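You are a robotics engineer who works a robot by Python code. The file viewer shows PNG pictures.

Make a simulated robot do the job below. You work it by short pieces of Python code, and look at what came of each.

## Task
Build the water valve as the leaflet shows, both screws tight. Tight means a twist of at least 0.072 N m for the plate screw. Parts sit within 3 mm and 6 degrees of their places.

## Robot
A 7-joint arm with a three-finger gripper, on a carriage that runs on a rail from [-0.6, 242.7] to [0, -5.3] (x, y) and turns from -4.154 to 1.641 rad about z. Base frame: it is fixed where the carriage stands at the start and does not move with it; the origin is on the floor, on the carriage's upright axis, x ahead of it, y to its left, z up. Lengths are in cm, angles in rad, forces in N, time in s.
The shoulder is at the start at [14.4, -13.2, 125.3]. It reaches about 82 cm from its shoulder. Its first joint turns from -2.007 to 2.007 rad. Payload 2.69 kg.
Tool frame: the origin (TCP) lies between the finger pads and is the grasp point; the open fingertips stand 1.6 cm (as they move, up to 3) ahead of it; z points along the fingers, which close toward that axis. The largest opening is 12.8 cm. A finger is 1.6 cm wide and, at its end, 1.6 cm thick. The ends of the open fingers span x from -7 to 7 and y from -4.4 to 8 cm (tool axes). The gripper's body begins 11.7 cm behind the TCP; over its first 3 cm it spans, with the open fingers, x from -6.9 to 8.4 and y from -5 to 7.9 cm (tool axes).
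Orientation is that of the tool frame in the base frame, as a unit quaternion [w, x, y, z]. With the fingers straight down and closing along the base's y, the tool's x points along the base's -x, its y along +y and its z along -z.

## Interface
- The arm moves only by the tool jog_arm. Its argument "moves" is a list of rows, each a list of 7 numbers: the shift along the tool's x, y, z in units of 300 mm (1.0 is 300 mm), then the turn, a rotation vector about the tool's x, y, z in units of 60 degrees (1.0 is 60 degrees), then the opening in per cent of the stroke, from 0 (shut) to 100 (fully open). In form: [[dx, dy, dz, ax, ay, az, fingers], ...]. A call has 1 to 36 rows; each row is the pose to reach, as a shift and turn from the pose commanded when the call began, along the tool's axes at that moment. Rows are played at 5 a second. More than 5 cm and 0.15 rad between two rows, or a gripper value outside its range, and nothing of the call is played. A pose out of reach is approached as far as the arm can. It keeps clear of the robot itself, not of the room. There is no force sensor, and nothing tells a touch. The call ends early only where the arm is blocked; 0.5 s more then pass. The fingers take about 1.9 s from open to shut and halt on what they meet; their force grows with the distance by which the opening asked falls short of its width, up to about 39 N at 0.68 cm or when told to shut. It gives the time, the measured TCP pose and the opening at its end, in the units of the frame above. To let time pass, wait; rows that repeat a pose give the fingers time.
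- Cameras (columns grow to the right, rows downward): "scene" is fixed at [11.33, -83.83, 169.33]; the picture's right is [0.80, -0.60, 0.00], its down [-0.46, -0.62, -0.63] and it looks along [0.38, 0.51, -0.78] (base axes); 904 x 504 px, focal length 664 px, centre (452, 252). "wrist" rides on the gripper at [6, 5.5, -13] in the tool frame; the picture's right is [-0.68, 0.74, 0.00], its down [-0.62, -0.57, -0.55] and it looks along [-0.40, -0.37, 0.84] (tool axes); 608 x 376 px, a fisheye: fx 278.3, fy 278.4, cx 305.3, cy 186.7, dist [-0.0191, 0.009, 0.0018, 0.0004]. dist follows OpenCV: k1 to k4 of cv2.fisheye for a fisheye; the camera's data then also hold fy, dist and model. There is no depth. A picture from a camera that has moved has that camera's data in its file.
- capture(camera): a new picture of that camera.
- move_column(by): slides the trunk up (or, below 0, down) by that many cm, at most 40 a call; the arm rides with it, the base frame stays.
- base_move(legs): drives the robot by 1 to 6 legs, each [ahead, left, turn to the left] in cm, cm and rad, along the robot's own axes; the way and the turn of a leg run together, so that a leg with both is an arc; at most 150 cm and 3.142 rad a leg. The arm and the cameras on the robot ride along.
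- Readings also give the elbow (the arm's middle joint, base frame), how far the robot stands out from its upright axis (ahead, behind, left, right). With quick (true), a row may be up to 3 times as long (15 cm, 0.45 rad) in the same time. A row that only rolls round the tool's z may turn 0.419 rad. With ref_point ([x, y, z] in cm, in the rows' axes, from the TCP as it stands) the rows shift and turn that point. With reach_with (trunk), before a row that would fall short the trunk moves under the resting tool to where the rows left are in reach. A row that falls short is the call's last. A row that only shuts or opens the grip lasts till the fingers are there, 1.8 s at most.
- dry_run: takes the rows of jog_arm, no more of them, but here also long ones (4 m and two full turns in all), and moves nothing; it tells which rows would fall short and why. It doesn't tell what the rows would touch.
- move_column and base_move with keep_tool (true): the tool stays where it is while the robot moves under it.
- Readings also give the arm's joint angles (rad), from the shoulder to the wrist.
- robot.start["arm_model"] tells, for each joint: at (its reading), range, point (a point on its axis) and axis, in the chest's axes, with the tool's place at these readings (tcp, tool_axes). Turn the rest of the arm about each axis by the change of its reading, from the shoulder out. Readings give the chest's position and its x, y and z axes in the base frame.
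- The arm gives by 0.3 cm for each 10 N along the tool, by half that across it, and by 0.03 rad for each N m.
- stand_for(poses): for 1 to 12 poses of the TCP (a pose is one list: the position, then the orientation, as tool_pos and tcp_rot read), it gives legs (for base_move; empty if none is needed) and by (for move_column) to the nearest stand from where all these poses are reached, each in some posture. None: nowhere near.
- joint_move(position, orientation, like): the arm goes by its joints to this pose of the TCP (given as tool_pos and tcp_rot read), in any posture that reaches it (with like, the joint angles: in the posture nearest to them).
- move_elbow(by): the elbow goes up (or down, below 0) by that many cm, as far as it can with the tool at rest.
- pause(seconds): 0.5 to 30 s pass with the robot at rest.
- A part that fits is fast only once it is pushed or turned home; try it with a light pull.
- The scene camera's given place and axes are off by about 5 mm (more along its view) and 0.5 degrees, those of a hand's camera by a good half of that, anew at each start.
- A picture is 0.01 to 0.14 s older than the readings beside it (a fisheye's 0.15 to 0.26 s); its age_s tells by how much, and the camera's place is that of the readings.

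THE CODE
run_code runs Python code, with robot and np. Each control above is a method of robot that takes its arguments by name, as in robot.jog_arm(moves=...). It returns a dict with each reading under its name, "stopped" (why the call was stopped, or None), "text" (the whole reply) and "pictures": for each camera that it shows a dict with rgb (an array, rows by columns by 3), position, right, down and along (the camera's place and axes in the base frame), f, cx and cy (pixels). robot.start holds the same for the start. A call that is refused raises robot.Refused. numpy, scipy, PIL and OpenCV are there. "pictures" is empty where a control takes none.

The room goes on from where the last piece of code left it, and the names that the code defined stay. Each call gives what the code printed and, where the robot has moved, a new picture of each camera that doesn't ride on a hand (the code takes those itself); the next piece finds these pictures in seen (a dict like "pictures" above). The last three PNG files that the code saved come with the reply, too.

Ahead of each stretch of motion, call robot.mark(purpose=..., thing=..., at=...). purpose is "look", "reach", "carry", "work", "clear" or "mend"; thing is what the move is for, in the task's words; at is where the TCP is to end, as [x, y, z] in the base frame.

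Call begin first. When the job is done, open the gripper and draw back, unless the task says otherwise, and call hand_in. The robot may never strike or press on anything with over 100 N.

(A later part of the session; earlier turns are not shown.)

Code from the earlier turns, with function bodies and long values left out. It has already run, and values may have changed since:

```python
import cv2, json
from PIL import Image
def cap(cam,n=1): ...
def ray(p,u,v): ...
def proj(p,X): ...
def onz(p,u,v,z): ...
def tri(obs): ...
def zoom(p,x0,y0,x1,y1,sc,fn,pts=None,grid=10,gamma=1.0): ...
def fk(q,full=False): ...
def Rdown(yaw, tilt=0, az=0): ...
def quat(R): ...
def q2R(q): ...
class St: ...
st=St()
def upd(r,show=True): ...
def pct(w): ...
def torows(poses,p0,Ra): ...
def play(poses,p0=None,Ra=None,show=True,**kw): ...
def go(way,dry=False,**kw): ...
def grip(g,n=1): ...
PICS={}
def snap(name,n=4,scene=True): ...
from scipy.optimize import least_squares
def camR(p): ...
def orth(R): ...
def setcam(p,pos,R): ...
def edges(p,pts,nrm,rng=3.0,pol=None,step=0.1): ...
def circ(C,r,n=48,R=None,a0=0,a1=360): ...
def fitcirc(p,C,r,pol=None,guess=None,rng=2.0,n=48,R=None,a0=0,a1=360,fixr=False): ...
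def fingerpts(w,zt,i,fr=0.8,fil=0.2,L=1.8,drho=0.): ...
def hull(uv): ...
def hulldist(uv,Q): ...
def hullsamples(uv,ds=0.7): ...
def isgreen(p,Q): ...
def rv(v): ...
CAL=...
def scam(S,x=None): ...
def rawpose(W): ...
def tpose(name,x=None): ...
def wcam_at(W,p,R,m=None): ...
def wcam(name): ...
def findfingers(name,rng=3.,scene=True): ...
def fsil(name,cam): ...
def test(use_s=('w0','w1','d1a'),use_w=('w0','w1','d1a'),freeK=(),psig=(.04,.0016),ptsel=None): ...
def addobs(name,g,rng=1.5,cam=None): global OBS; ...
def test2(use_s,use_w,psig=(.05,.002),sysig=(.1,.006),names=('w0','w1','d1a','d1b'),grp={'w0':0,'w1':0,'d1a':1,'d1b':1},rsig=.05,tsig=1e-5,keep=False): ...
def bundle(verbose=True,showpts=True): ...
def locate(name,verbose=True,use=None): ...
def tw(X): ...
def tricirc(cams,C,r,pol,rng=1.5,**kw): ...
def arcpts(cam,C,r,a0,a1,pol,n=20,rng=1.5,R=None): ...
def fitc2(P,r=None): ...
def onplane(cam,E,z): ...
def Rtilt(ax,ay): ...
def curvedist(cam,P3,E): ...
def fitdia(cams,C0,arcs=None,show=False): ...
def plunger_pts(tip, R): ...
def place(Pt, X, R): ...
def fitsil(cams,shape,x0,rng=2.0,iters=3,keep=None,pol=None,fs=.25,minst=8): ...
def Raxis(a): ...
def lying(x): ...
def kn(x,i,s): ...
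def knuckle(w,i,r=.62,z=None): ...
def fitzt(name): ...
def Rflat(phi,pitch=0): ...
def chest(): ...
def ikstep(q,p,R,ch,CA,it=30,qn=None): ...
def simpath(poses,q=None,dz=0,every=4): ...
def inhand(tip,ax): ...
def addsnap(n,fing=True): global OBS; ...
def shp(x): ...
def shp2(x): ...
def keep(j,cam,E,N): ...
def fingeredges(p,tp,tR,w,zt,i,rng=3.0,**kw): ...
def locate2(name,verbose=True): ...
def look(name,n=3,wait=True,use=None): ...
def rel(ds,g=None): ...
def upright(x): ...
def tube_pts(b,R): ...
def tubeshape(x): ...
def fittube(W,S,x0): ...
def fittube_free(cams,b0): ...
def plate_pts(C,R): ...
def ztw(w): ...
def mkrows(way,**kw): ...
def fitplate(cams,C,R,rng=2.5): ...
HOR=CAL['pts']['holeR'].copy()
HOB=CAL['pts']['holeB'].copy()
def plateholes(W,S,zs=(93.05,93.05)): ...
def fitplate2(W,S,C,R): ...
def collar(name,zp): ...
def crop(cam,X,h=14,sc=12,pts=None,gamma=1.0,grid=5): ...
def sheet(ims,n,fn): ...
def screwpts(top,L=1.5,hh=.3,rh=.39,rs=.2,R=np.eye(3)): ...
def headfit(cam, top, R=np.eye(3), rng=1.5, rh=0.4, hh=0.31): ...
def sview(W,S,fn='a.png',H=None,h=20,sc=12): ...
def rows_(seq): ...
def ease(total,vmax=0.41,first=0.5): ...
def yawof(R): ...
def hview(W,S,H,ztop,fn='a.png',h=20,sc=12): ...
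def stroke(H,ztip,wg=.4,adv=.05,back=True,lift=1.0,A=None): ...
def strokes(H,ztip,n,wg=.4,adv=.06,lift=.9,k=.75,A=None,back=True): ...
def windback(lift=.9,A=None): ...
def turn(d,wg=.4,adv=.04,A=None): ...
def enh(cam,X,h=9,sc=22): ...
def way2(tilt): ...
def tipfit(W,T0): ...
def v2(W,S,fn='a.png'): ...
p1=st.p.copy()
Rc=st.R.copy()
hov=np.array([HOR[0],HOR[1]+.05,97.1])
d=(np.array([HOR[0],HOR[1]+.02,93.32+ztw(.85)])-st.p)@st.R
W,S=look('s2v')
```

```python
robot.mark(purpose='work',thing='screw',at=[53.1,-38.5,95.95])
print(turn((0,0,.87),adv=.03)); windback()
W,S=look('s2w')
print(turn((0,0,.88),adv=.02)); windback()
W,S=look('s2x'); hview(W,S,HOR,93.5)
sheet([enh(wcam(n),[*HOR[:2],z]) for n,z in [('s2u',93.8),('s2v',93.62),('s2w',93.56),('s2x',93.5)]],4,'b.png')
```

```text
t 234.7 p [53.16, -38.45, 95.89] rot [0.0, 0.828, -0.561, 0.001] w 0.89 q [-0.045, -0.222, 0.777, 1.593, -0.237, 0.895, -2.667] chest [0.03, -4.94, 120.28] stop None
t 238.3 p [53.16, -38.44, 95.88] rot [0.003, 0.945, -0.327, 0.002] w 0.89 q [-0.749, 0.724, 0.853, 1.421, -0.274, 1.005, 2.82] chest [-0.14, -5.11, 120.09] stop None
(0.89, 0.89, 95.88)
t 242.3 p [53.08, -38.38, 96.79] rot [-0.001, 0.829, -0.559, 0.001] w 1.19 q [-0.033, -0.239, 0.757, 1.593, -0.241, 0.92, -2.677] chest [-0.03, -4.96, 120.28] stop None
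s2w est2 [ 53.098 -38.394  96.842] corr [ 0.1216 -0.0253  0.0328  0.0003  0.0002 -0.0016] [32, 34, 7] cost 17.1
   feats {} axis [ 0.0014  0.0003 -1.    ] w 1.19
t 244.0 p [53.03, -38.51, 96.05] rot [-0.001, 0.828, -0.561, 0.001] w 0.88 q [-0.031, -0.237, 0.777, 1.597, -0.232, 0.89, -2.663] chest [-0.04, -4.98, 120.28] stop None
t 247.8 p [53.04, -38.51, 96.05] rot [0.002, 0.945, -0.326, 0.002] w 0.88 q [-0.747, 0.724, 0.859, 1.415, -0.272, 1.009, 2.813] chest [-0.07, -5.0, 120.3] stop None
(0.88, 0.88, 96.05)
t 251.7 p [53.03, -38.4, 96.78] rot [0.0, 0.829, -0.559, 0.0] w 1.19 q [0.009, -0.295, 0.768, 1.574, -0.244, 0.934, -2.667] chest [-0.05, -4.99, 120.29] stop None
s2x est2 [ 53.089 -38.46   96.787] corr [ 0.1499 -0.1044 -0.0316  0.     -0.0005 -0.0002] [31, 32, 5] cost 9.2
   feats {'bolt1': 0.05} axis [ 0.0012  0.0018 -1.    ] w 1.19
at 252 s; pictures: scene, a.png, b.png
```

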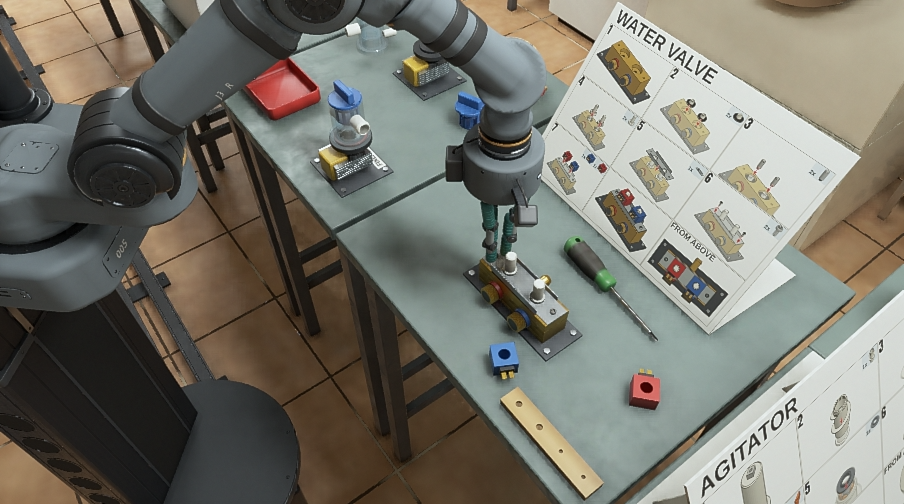

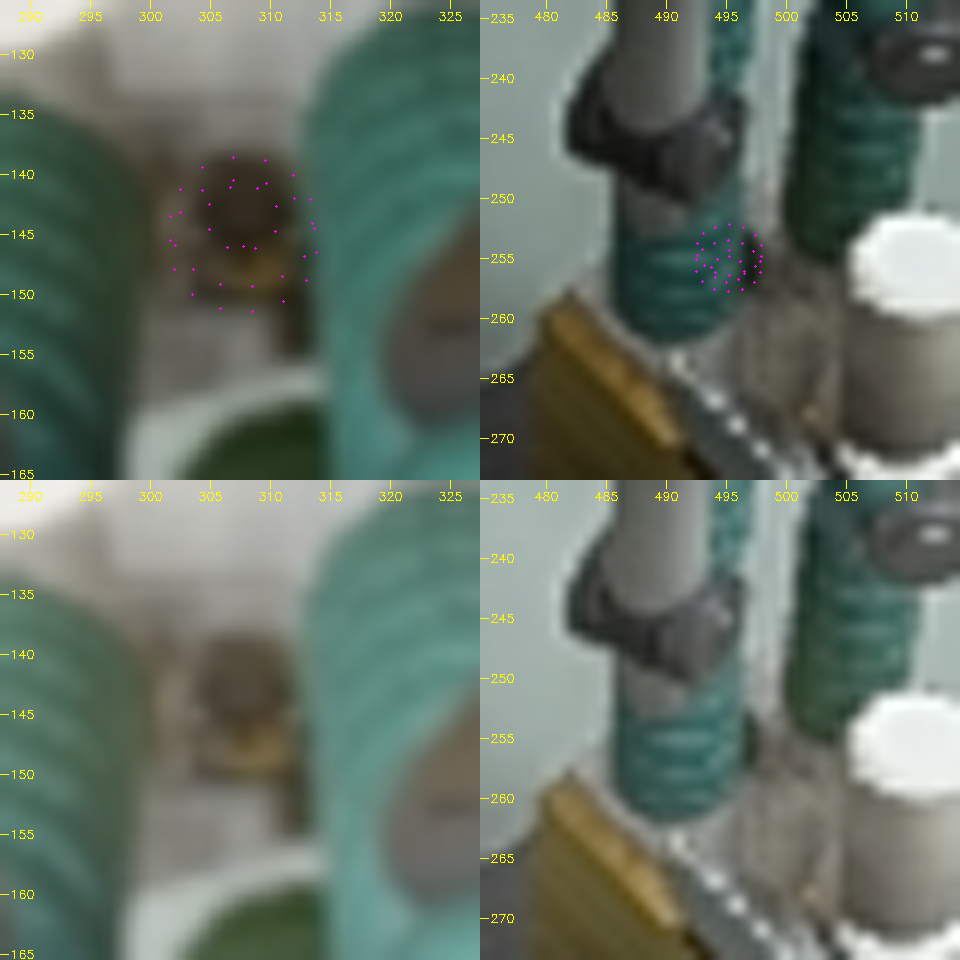

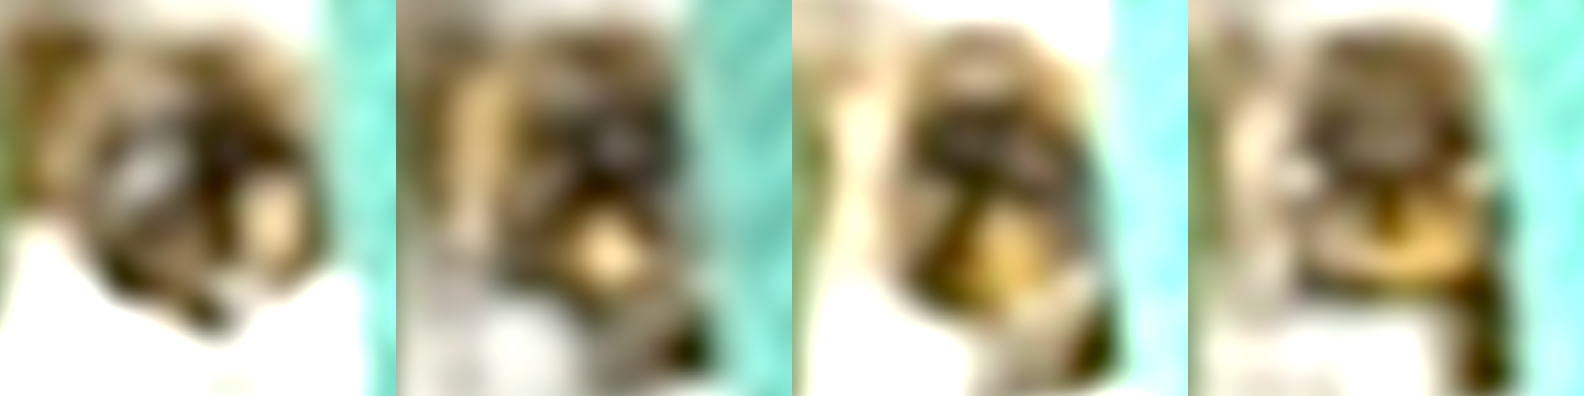

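```python
robot.mark(purpose='work',thing='screw',at=[53.1,-38.5,95.9])
d=(np.array([HOR[0],HOR[1]+.0,95.92])-st.p)@st.R; d[:2]*=.7; print(d)
print(turn(d,wg=.2,adv=.02))
W,S=look('s2y'); ya=yawof(q2R(st.r['tcp_rot'])); print(ya,st.r['joint angles'],yawof(st.R))
zoom(W,270,110,350,190,10,'a.png',gamma=.7)
```

```text
[ 0.03553591 -0.00435544  0.8672181 ]
t 253.5 p [52.93, -38.44, 96.09] rot [0.0, 0.828, -0.561, 0.001] w 0.88 q [0.009, -0.295, 0.785, 1.58, -0.237, 0.904, -2.653] chest [-0.06, -4.97, 120.3] stop None
t 257.1 p [52.92, -38.44, 96.11] rot [-0.001, 0.945, -0.326, 0.002] w 0.87 q [-0.74, 0.721, 0.857, 1.421, -0.262, 1.007, 2.805] chest [-0.07, -4.95, 120.27] stop None
(0.88, 0.87, 96.11)
s2y est2 [ 53.076 -38.479  96.069] corr [ 0.2118 -0.064   0.0085 -0.     -0.0003 -0.0001] [21, 22, 24] cost 19.7
   feats {} axis [ 0.0055  0.0001 -1.    ] w 0.87
141.93355377071686 [-0.74, 0.719, 0.857, 1.419, -0.264, 1.009, 2.803] 141.9513188438038
at 258 s; pictures: scene, a.png
```

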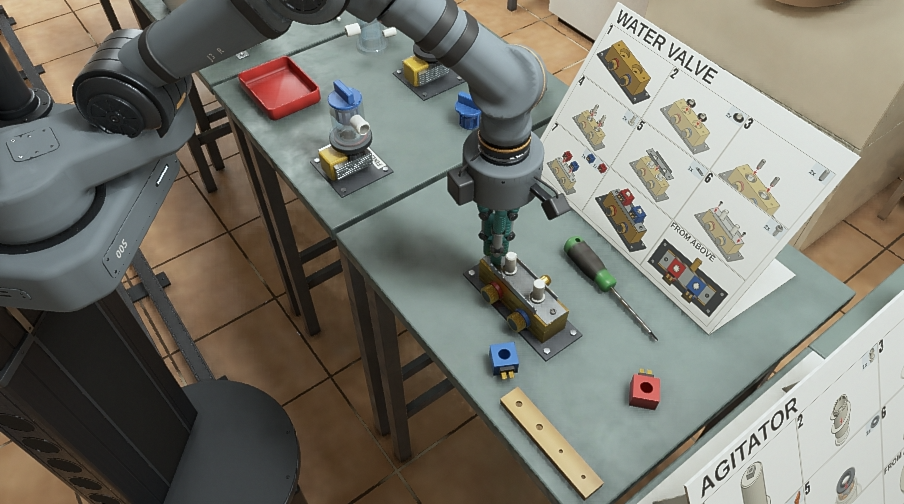

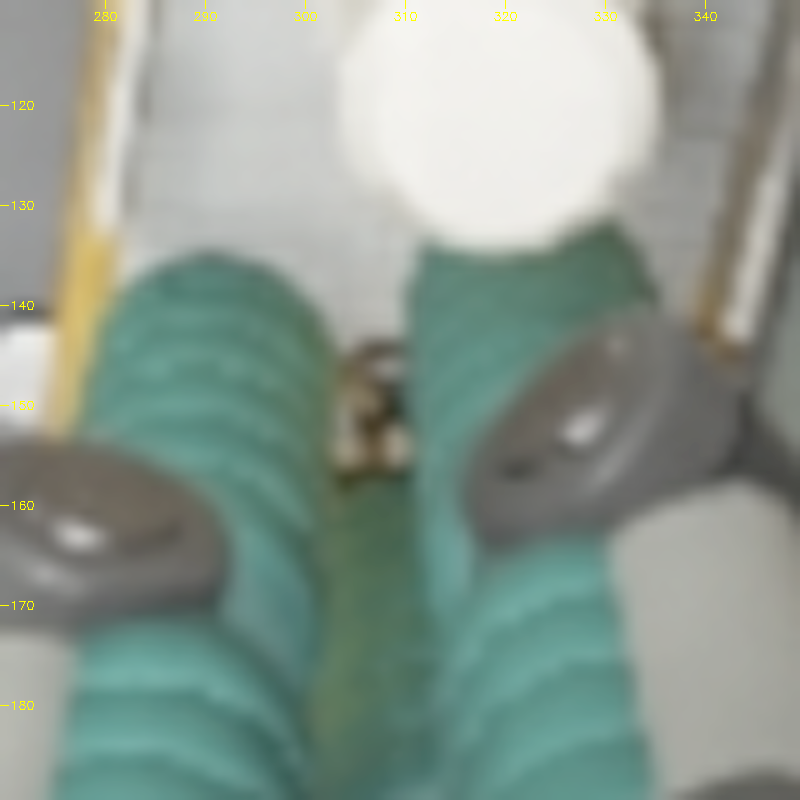

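```python
robot.mark(purpose='work',thing='screw',at=[53.1,-38.5,95.9])
windback(); W,S=look('s2z')
print(turn((0,0,.9),wg=.2,adv=.03))
W,S=look('s2A'); print(yawof(q2R(st.r['tcp_rot'])),st.r['joint angles'],yawof(st.R))
def enht(name,z=2.55): 
    p,R=tpose(name); return enh(wcam(name),p+R@[0,0,z])
sheet([enh(wcam('s2x'),[*HOR[:2],93.5]),enht('s2y'),enh(wcam('s2z'),[*HOR[:2],93.45]),enht('s2A')],4,'b.png')
zoom(W,270,110,350,190,10,'a.png',gamma=.7)
```

```text
t 261.5 p [53.18, -38.48, 96.86] rot [0.001, 0.828, -0.56, 0.002] w 1.17 q [0.01, -0.3, 0.764, 1.576, -0.25, 0.93, -2.655] chest [-0.06, -5.0, 120.27] stop None
s2z est2 [ 53.151 -38.496  96.8  ] corr [ 0.063  -0.1038 -0.0056  0.0008  0.0007 -0.0017] [29, 30, 7] cost 21.6
   feats {'bolt1': 0.06} axis [ 0.0015 -0.0037 -1.    ] w 1.24
t 263.9 p [53.09, -38.42, 96.03] rot [-0.001, 0.828, -0.56, 0.001] w 0.85 q [0.012, -0.3, 0.785, 1.578, -0.239, 0.904, -2.649] chest [-0.1, -5.01, 120.29] stop None
t 267.7 p [53.1, -38.43, 96.05] rot [0.0, 0.944, -0.329, -0.002] w 0.85 q [-0.712, 0.681, 0.853, 1.426, -0.272, 1.011, 2.827] chest [-0.09, -4.99, 120.28] stop None
(0.85, 0.85, 96.05)
s2A est2 [ 53.113 -38.494  96.07 ] corr [ 0.0722 -0.0194  0.0052  0.     -0.     -0.0003] [21, 23, 23] cost 15.8
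   feats {} axis [-0.0024 -0.0001 -1.    ] w 0.85
141.57134064254825 [-0.712, 0.681, 0.853, 1.428, -0.271, 1.009, 2.826] 141.57882304327342
at 268 s; pictures: scene, b.png, a.png
```

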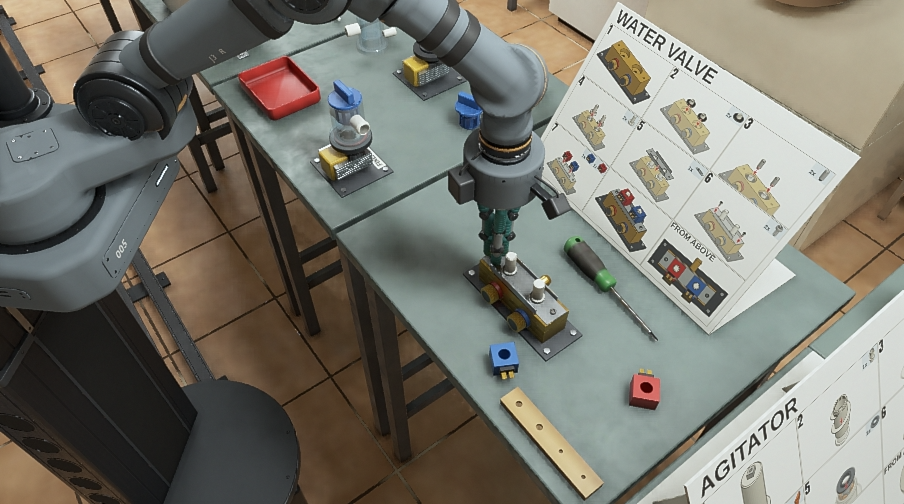

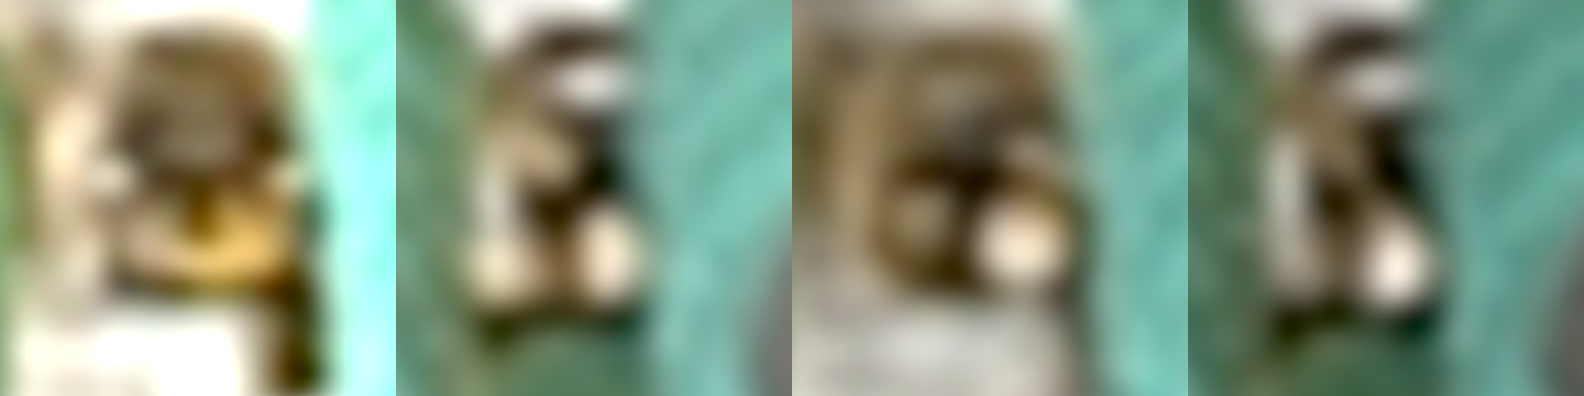

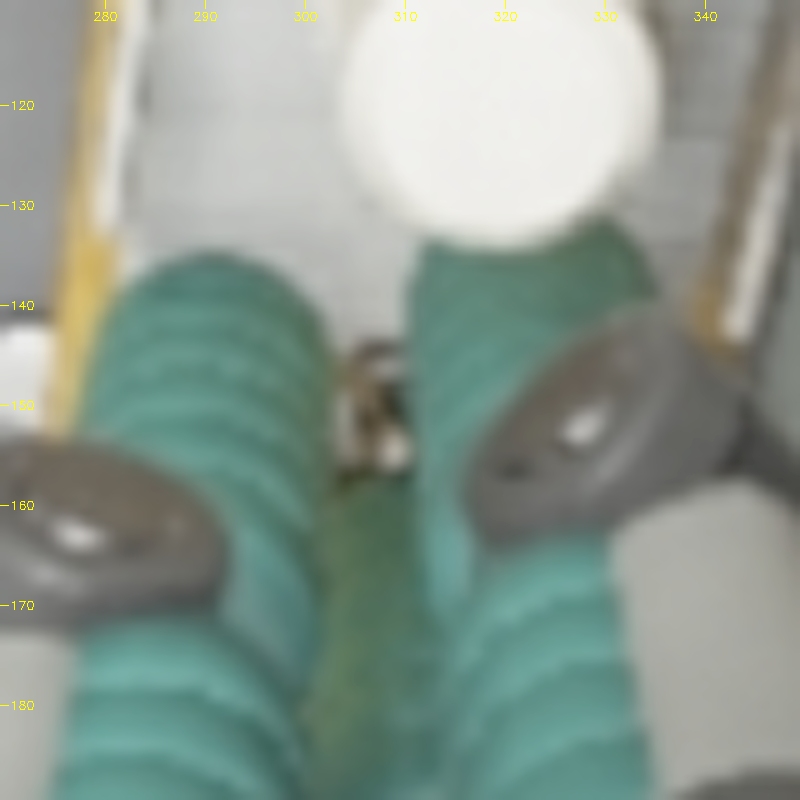

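```python
robot.mark(purpose='work',thing='screw',at=[53.1,-38.5,96.8])
rows_([(0,0,0,0,1.2)])
W,S=look('s2B'); print(yawof(q2R(st.r['tcp_rot'])),st.r['joint angles'],yawof(st.R))
windback(lift=.93); W,S=look('s2C')
sheet([enh(wcam('s2x'),[*HOR[:2],93.5]),enh(wcam('s2z'),[*HOR[:2],93.45]),enh(wcam('s2C'),[*HOR[:2],93.45]),enht('s2y'),enht('s2A'),enht('s2B')],3,'b.png')
```

```text
t 268.7 p [53.1, -38.4, 96.05] rot [0.0, 0.944, -0.33, -0.001] w 1.19 q [-0.714, 0.682, 0.852, 1.429, -0.271, 1.005, 2.829] chest [-0.08, -4.98, 120.28] stop None
s2B est2 [ 53.094 -38.461  96.09 ] corr [ 0.0547 -0.0134  0.0257  0.0001 -0.0001  0.0004] [21, 19, 26] cost 19.8
   feats {} axis [-0.0023 -0.0008 -1.    ] w 1.19
141.46313436913428 [-0.714, 0.682, 0.852, 1.429, -0.271, 1.005, 2.831] 141.51405348662325
t 273.2 p [53.15, -38.49, 96.79] rot [0.002, 0.829, -0.559, 0.002] w 1.19 q [-0.009, -0.274, 0.766, 1.573, -0.255, 0.935, -2.665] chest [-0.08, -5.0, 120.28] stop None
s2C est2 [ 53.208 -38.464  96.829] corr [ 0.1058 -0.0334 -0.0382 -0.0006 -0.0011  0.0004] [32, 28, 6] cost 7.8
   feats {'bolt1': 0.1} axis [ 0.0004 -0.0045 -1.    ] w 1.19
at 274 s; pictures: scene, b.png
```

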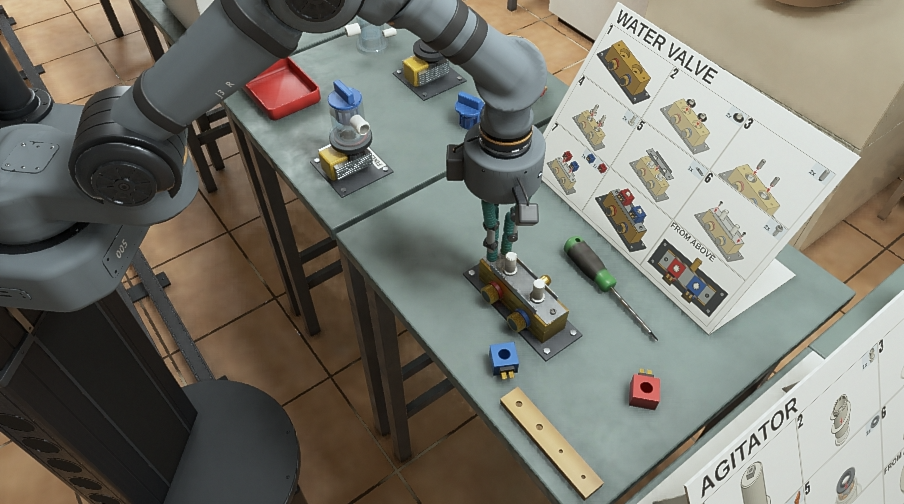

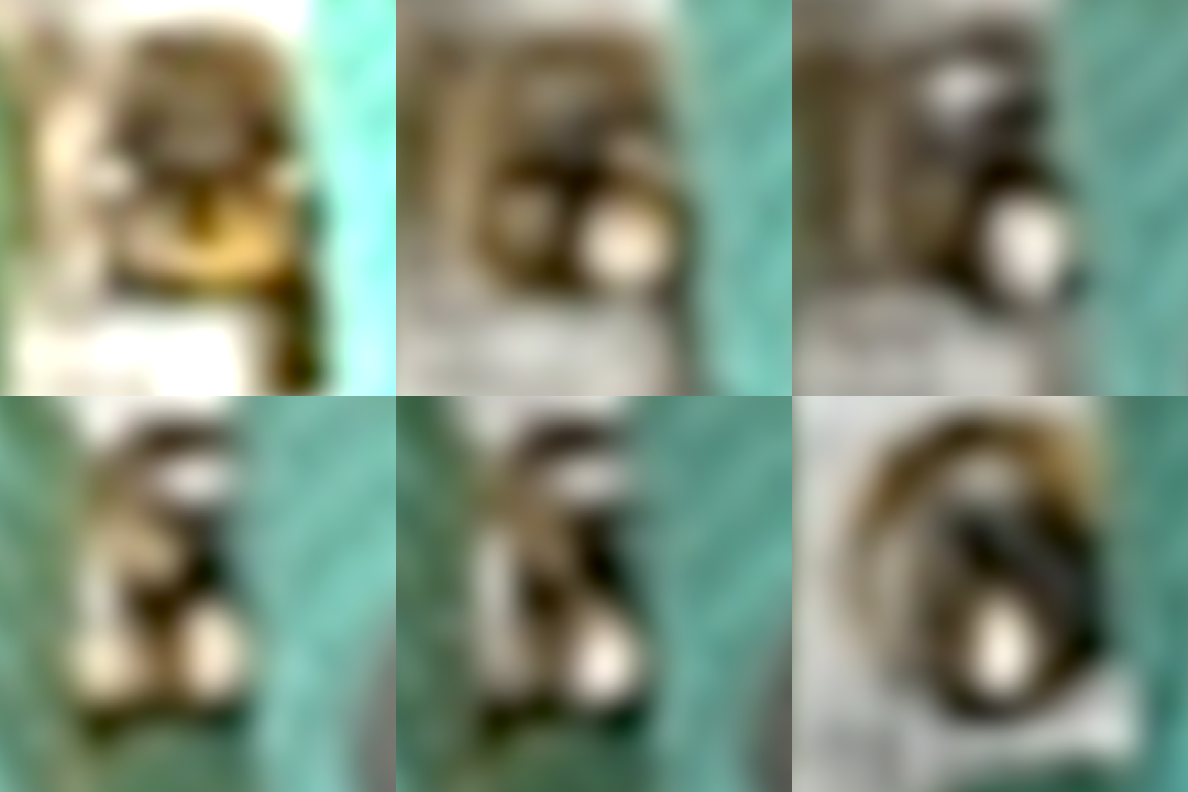

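```python
Image.fromarray(wcam('s2A')['rgb']).resize((1216,752)).save('c.png')
```

```text
at 274 s; pictures: c.png
```

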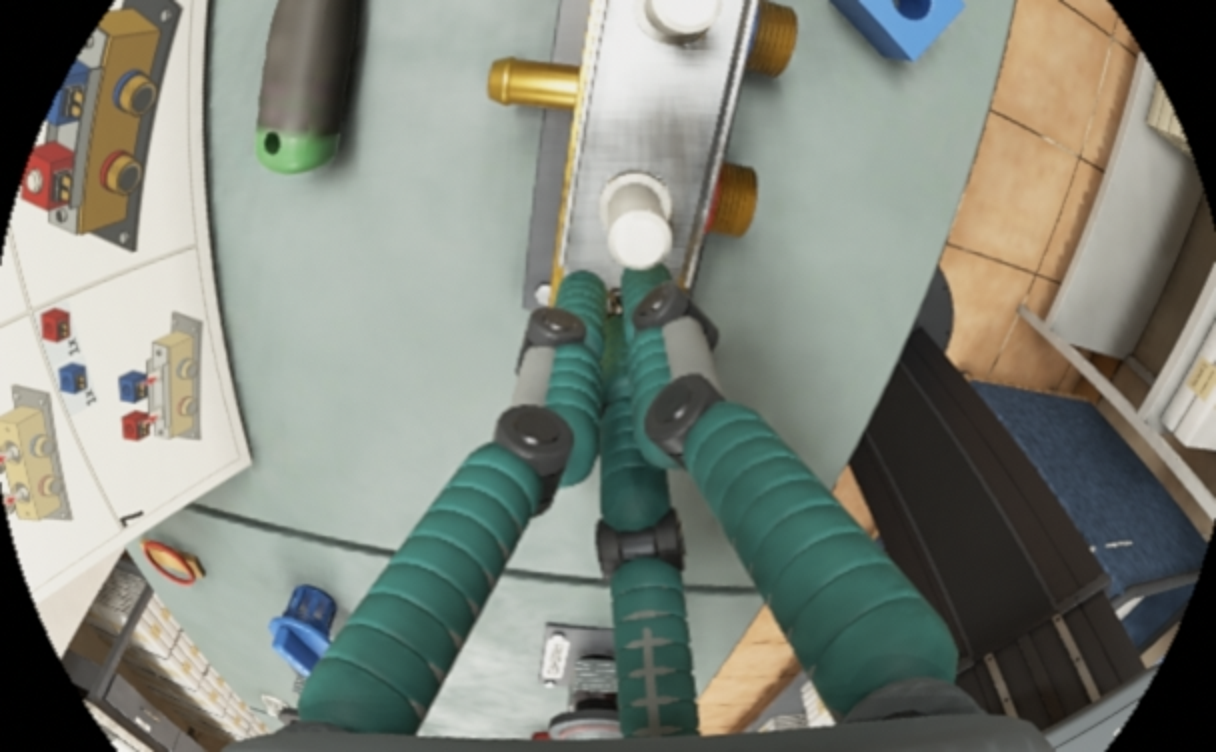

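```python
def relpose(a,b,verbose=True):
    Wa=wcam(a); Wb=PICS[b][0]; pa,Ra=tpose(a)
    def gray(W):
        g=cv2.cvtColor(W['rgb'],cv2.COLOR_RGB2GRAY).astype(np.float32); g=np.log(g+12); g=g-cv2.GaussianBlur(g,(0,0),6)
        return np.clip(128+g*160,0,255).astype(np.uint8)
    ga,gb=gray(Wa),gray(Wb)
    m=np.zeros(ga.shape,np.uint8); cv2.circle(m,(305,187),292,255,-1); m[:8]=0; m[352:]=0
    cv2.fillPoly(m,[np.array([[270,115],[345,115],[375,170],[500,330],[500,376],[130,376],[130,335],[235,185]])],0)
    cv2.fillPoly(m,[np.array([[262,0],[385,0],[365,150],[262,150]])],0)
    P=cv2.goodFeaturesToTrack(ga,400,0.02,6,mask=m)
    Q,ok,_=cv2.calcOpticalFlowPyrLK(ga,gb,P,None,winSize=(13,13),maxLevel=2,criteria=(3,60,1e-3))
    P=P[ok[:,0]==1,0]; Q=Q[ok[:,0]==1,0]; X=[]
    for u,v in P:
        o,d=ray(Wa,u,v); x=o+d*((88.5-o[2])/d[2] if d[2]<-.05 else 150)
        if x[0]<37.5: x=o+d*min(130,np.linalg.norm(x-o)*4)
        elif x[0]>72.5 and x[1]<-22: 
            n=np.array([-.8,0,.6]); x=o+d*(n@(np.array([72.5,0,88.])-o))/(n@d)
        X.append(x)
    X=np.array(X)
    def res(x): return (proj(wcam_at(Wa,pa+x[:3],rv(x[3:])@Ra),X)-Q).ravel()
    o=least_squares(res,np.zeros(6),loss='cauchy',f_scale=.08,x_scale=[.1]*3+[.003]*3)
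    if verbose: print(a,b,len(P),'dp',o.x[:3].round(3),'drot',o.x[3:].round(5),'med',np.median(np.abs(o.fun)).round(3))
    return o.x
relpose('s2A','s2B'); relpose('s2y','s2A'); relpose('s2y','s2B'); relpose('s2x','s2z'); relpose('s2z','s2C'); relpose('s2v','s2w'); relpose('s2w','s2x');
```

```text
s2A s2B 238 dp [-0.003  0.034  0.002] drot [-0.00179 -0.00048 -0.00117] med 0.043
s2y s2A 189 dp [ 0.028  0.005 -0.   ] drot [-0.00095  0.00744 -0.00604] med 0.067
s2y s2B 189 dp [0.023 0.038 0.003] drot [-0.0028   0.00699 -0.00724] med 0.072
s2x s2z 305 dp [ 0.033 -0.029  0.015] drot [-0.00502 -0.00171  0.00047] med 0.054
s2z s2C 282 dp [ 0.094 -0.015  0.079] drot [ 0.0009   0.00136 -0.00028] med 0.067
s2v s2w 238 dp [-0.069  0.06   0.004] drot [ 0.00145 -0.00105 -0.00129] med 0.052
s2w s2x 294 dp [ 0.021 -0.07  -0.06 ] drot [0.00066 0.00278 0.00186] med 0.059
at 274 s; pictures: none, as the robot has not moved
```

```python
robot.mark(purpose='reach',thing='screw',at=[53.1,-50.9,96.85])
p1=st.p.copy(); hov=np.array([HOB[0],HOB[1]-.03,96.85])
go([(p1+[0,.1,2.2],Rdown(111),None),([53.12,-40,100.1],Rdown(110),None),([53.12,-49.4,100.1],Rdown(106),None),(hov+[0,-.1,2.2],Rdown(105),None),(hov,Rdown(105),None)],vmax=2.2)
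W,S=look('s1x'); hview(W,S,HOB,93.6)
sheet([crop(S,[*HOR[:2],93.4],10,24,pts=screwpts([*HOR[:2],93.44],.31,.31,.4)),crop(S,[*HOR[:2],93.4],10,24),crop(scam(PICS['s2C'][1]),[*HOB[:2],93.4],10,24,pts=screwpts([*HOB[:2],93.6],.47,.31,.4)),crop(scam(PICS['s2C'][1]),[*HOB[:2],93.4],10,24)],2,'b.png')
```

```text
t 276.3 p [53.03, -51.0, 96.61] rot [-0.002, 0.794, -0.608, -0.003] w 1.23 q [0.058, -0.126, 1.021, 1.025, -0.36, 1.297, -2.878] chest [-0.05, -5.01, 120.28] stop None
s1x est2 [ 53.05  -50.954  96.765] corr [ 0.1052 -0.0853  0.0212 -0.0011 -0.     -0.0018] [26, 36, 0] cost 12.0
   feats {'blue': 0.23, 'bolt2': 0.5, 'bolt4': 0.16} axis [-0.0014  0.0022 -1.    ] w 1.23
at 277 s; pictures: scene, a.png, b.png
```

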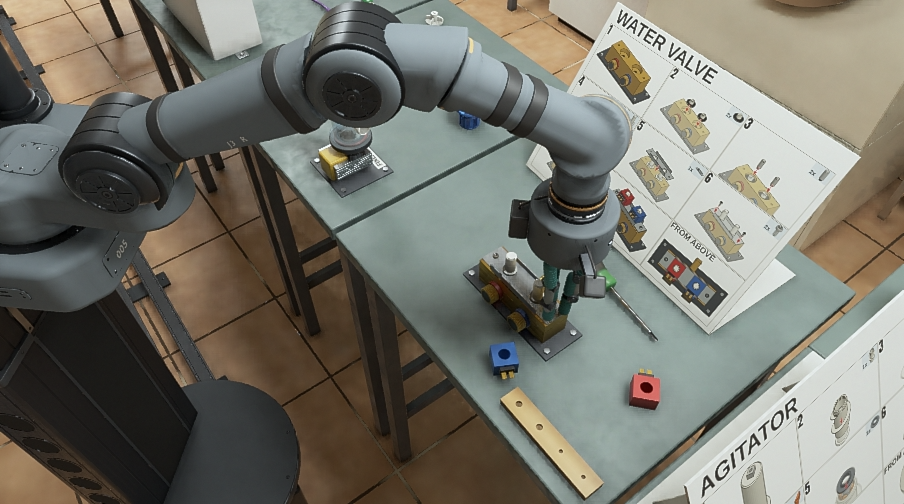

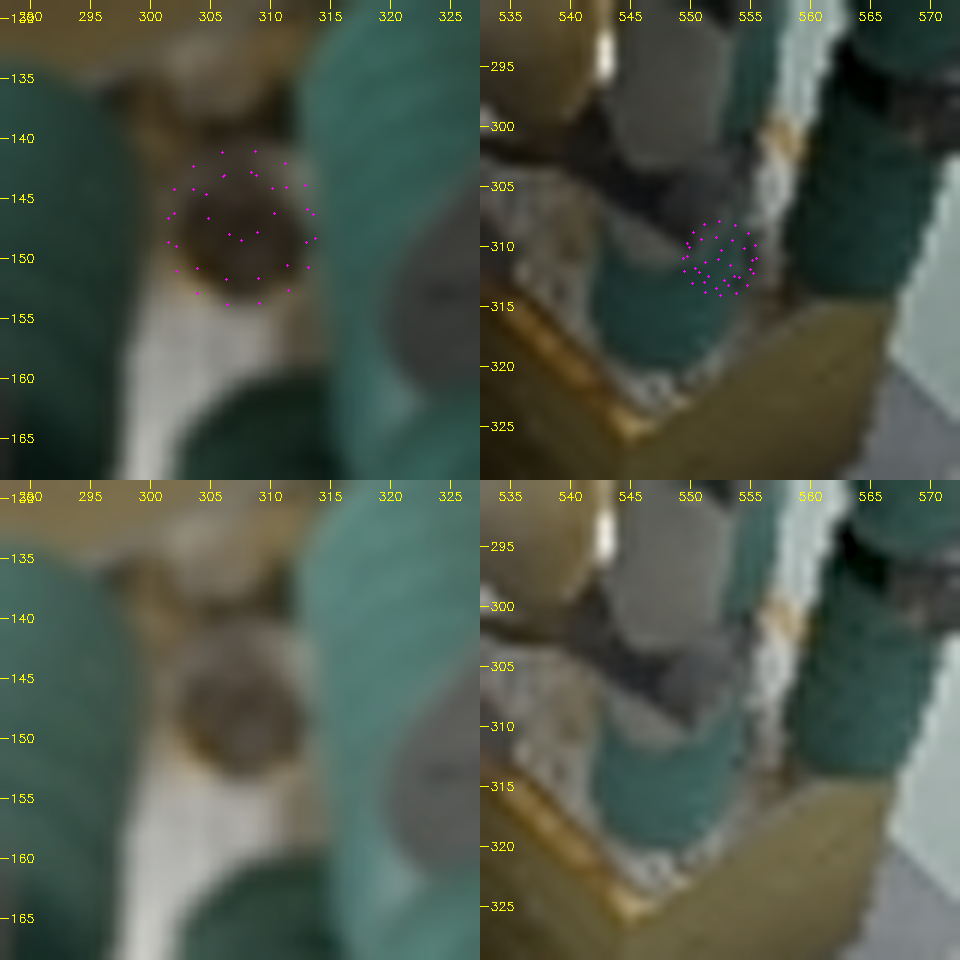

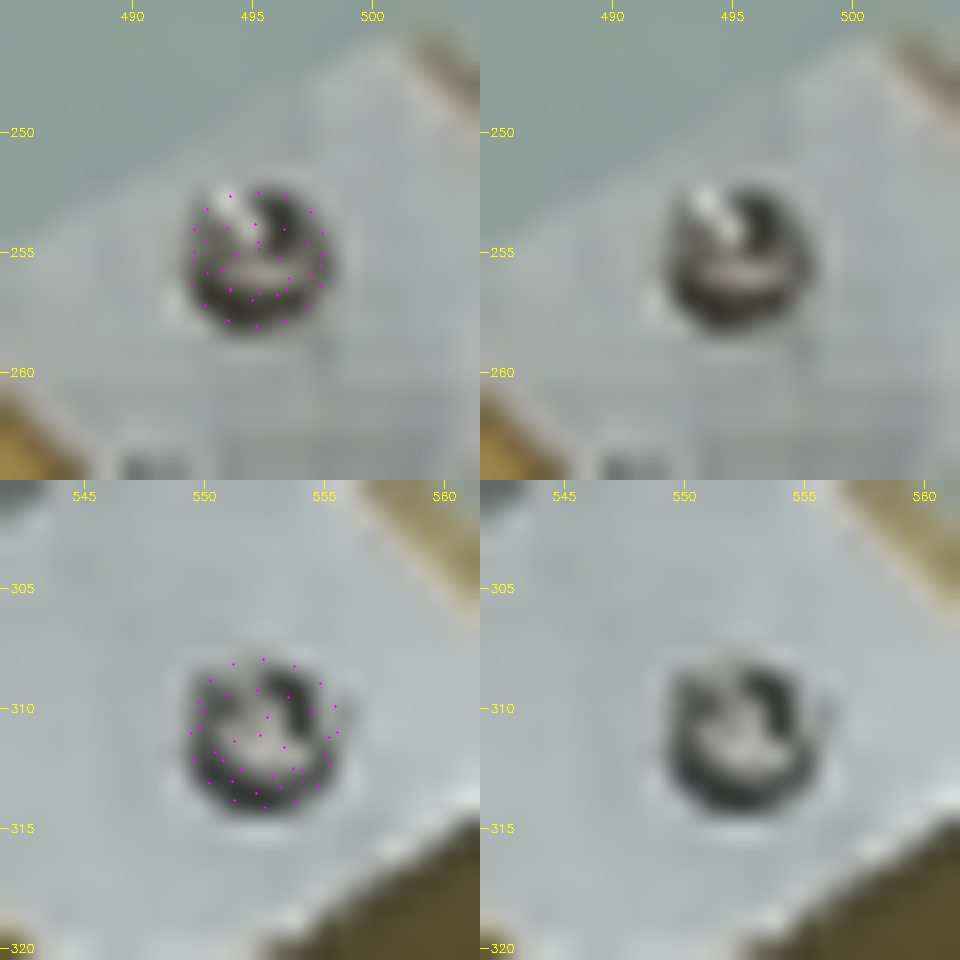

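```python
robot.mark(purpose='work',thing='screw',at=[53.1,-50.9,95.95])
d=(np.array([HOB[0],HOB[1],95.97])-st.p)@st.R; d[:2]*=.7; print(d)
print(turn(d,wg=.2,adv=.03))
W,S=look('s1y'); im1=zoom(W,285,125,335,175,10,None,gamma=.7)
windback()
print(turn((0,0,.9),wg=.2,adv=.03))
snap('s1z0',1,False); CAL['pose']['s1z0']=np.zeros(6)
W,S=look('s1z'); im2=zoom(W,285,125,335,175,10,None,gamma=.7)
sheet([im1,im2],2,'a.png'); relpose('s1y','s1z'); relpose('s1z','s1z0');
```

```text
[-0.0253128  -0.06374935  0.79521378]
t 278.2 p [53.15, -50.89, 95.96] rot [-0.001, 0.793, -0.609, 0.0] w 0.89 q [0.058, -0.129, 1.03, 1.04, -0.349, 1.262, -2.862] chest [-0.07, -4.99, 120.28] stop None
t 281.8 p [53.16, -50.89, 95.92] rot [0.0, 0.924, -0.381, 0.0] w 0.89 q [-0.592, 0.714, 1.211, 0.646, -0.445, 1.527, 2.608] chest [-0.02, -4.97, 120.42] stop None
(0.89, 0.89, 95.92)
s1y est2 [ 53.11 -50.88  95.98] corr [ 0.0147  0.0005  0.0826 -0.0046  0.0002 -0.0007] [34, 18, 18] cost 28.2
   feats {'blue': 0.2, 'bolt2': 0.3, 'bolt4': 0.6, 'w1': 0.08, 'w2': 0.03} axis [ 0.0019 -0.0029 -1.    ] w 0.89
t 286.4 p [53.12, -50.77, 96.89] rot [-0.002, 0.795, -0.607, -0.001] w 1.16 q [0.087, -0.166, 1.021, 1.016, -0.361, 1.302, -2.871] chest [0.01, -5.01, 120.16] stop None
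t 287.8 p [53.07, -50.75, 96.02] rot [0.001, 0.793, -0.609, 0.0] w 0.9 q [0.089, -0.168, 1.031, 1.03, -0.353, 1.271, -2.855] chest [0.02, -5.01, 120.16] stop None
t 291.4 p [53.06, -50.76, 95.99] rot [-0.002, 0.924, -0.381, 0.0] w 0.9 q [-0.588, 0.712, 1.215, 0.646, -0.44, 1.527, 2.606] chest [-0.03, -4.95, 120.58] stop None
(0.9, 0.9, 95.99)
s1z est2 [ 53.091 -50.887  96.018] corr [ 0.1023 -0.1381  0.0201 -0.0044 -0.0009 -0.0007] [34, 18, 20] cost 30.3
   feats {'blue': 0.08, 'bolt2': 0.24, 'bolt4': 0.71, 'w1': 0.03, 'w2': 0.1} axis [ 0.0041 -0.0004 -1.    ] w 0.9
s1y s1z 254 dp [-0.007 -0.008  0.016] drot [ 0.0026  -0.0015  -0.00002] med 0.041
s1z s1z0 235 dp [-0.109 -0.071 -0.04 ] drot [ 0.01054 -0.00726  0.00258] med 11.918
at 292 s; pictures: scene, a.png
```

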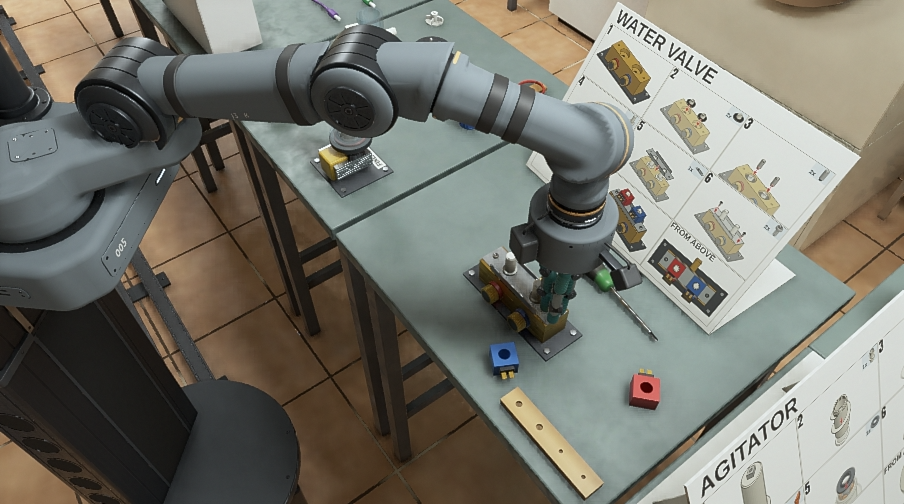

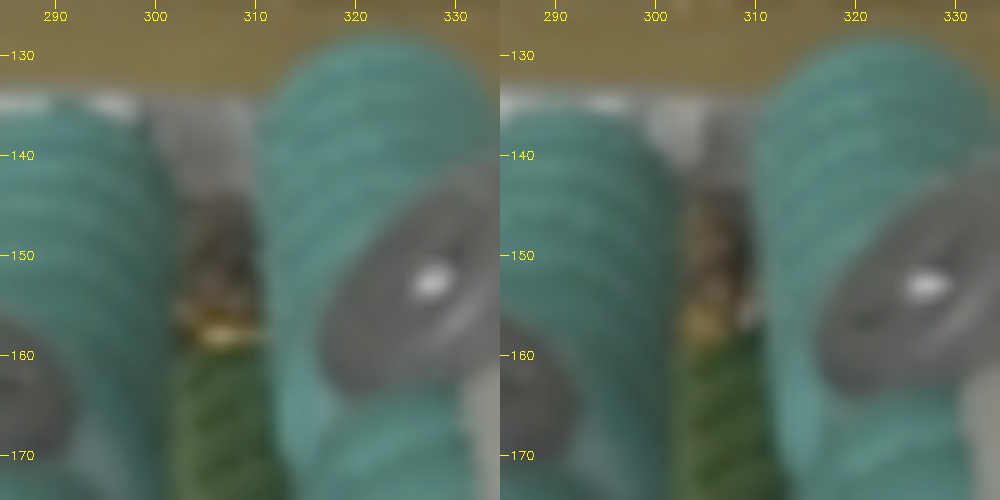

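```python
robot.mark(purpose='work',thing='screw',at=[53.1,-50.9,95.95])
windback()
print(turn((0,0,.9),wg=.2,adv=.02))
W,S=look('s1A'); im3=zoom(W,285,125,335,175,10,None,gamma=.7)
sheet([im1,im2,im3],3,'a.png'); relpose('s1z','s1A');
```

```text
t 295.9 p [53.16, -50.78, 96.8] rot [-0.001, 0.795, -0.607, -0.001] w 1.17 q [0.103, -0.187, 1.025, 1.019, -0.36, 1.297, -2.862] chest [-0.08, -5.05, 120.51] stop None
t 297.4 p [53.19, -50.87, 96.09] rot [0.0, 0.794, -0.608, -0.001] w 0.89 q [0.105, -0.188, 1.037, 1.03, -0.349, 1.265, -2.848] chest [-0.04, -5.01, 120.31] stop None
t 301.0 p [53.2, -50.88, 96.14] rot [-0.003, 0.923, -0.385, -0.001] w 0.85 q [-0.571, 0.691, 1.206, 0.654, -0.443, 1.529, 2.616] chest [-0.04, -5.02, 120.3] stop None
(0.89, 0.85, 96.14)
s1A est2 [ 53.082 -50.899  96.044] corr [ 0.0479 -0.0382 -0.0256 -0.003  -0.0007 -0.0004] [29, 19, 18] cost 20.6
   feats {'blue': 0.06, 'bolt4': 0.69, 'w1': 0.04, 'w2': 0.06} axis [ 0.0039  0.0036 -1.    ] w 0.85
s1z s1A 246 dp [ 0.008 -0.001  0.02 ] drot [ 0.00254  0.00222 -0.00846] med 0.054
at 301 s; pictures: scene, a.png
```

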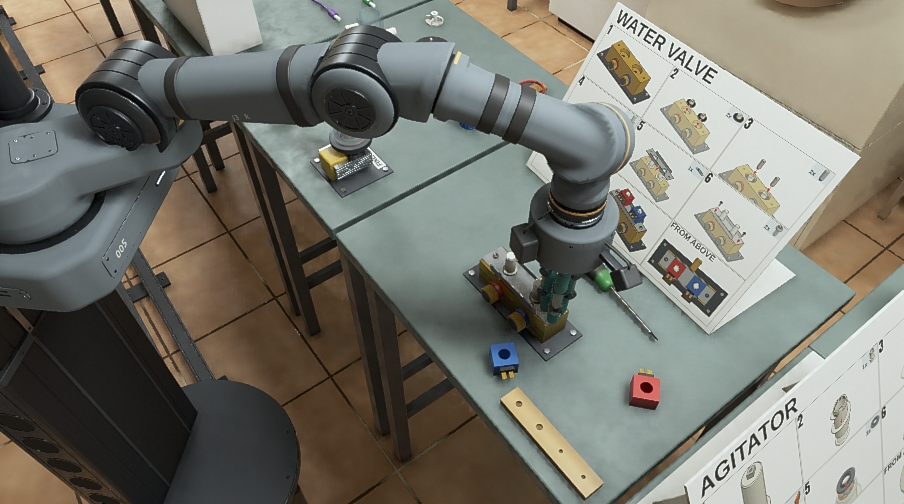

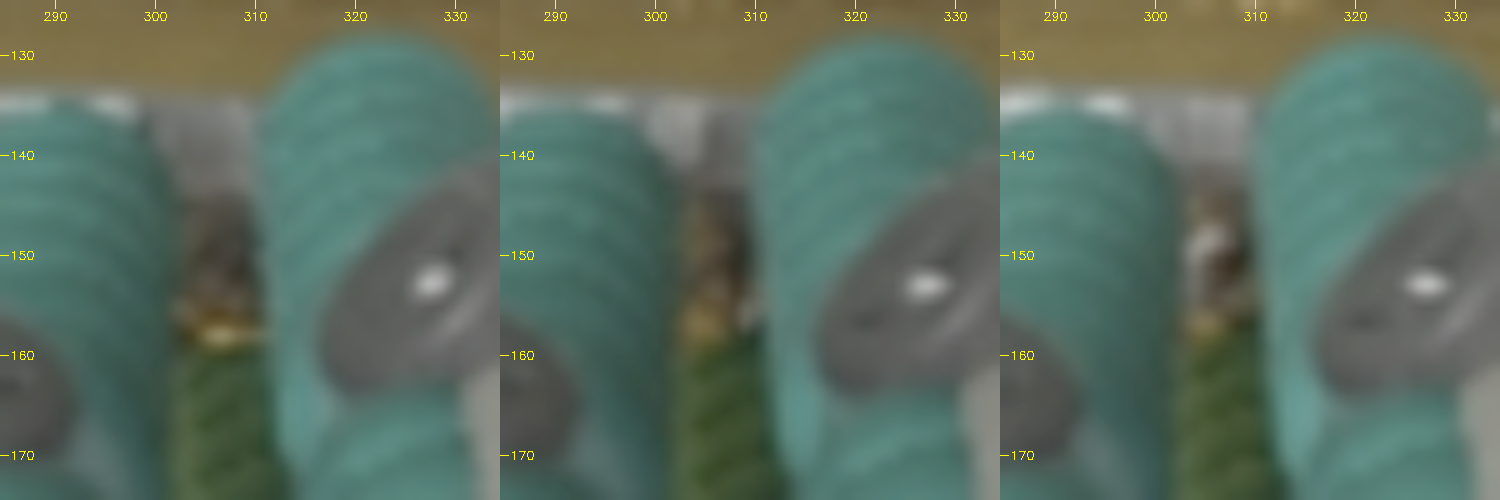

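```python
Sd=scam(PICS['s2C'][1])
zoom(Sd,555,228,670,350,8,'a.png',gamma=.8)
zoom(wcam('s2u'),80,0,200,175,6,'b.png',gamma=.8)
zoom(wcam('s1w'),120,70,250,250,6,'c.png',gamma=.8)
```

```text
at 301 s; pictures: a.png, b.png, c.png
```

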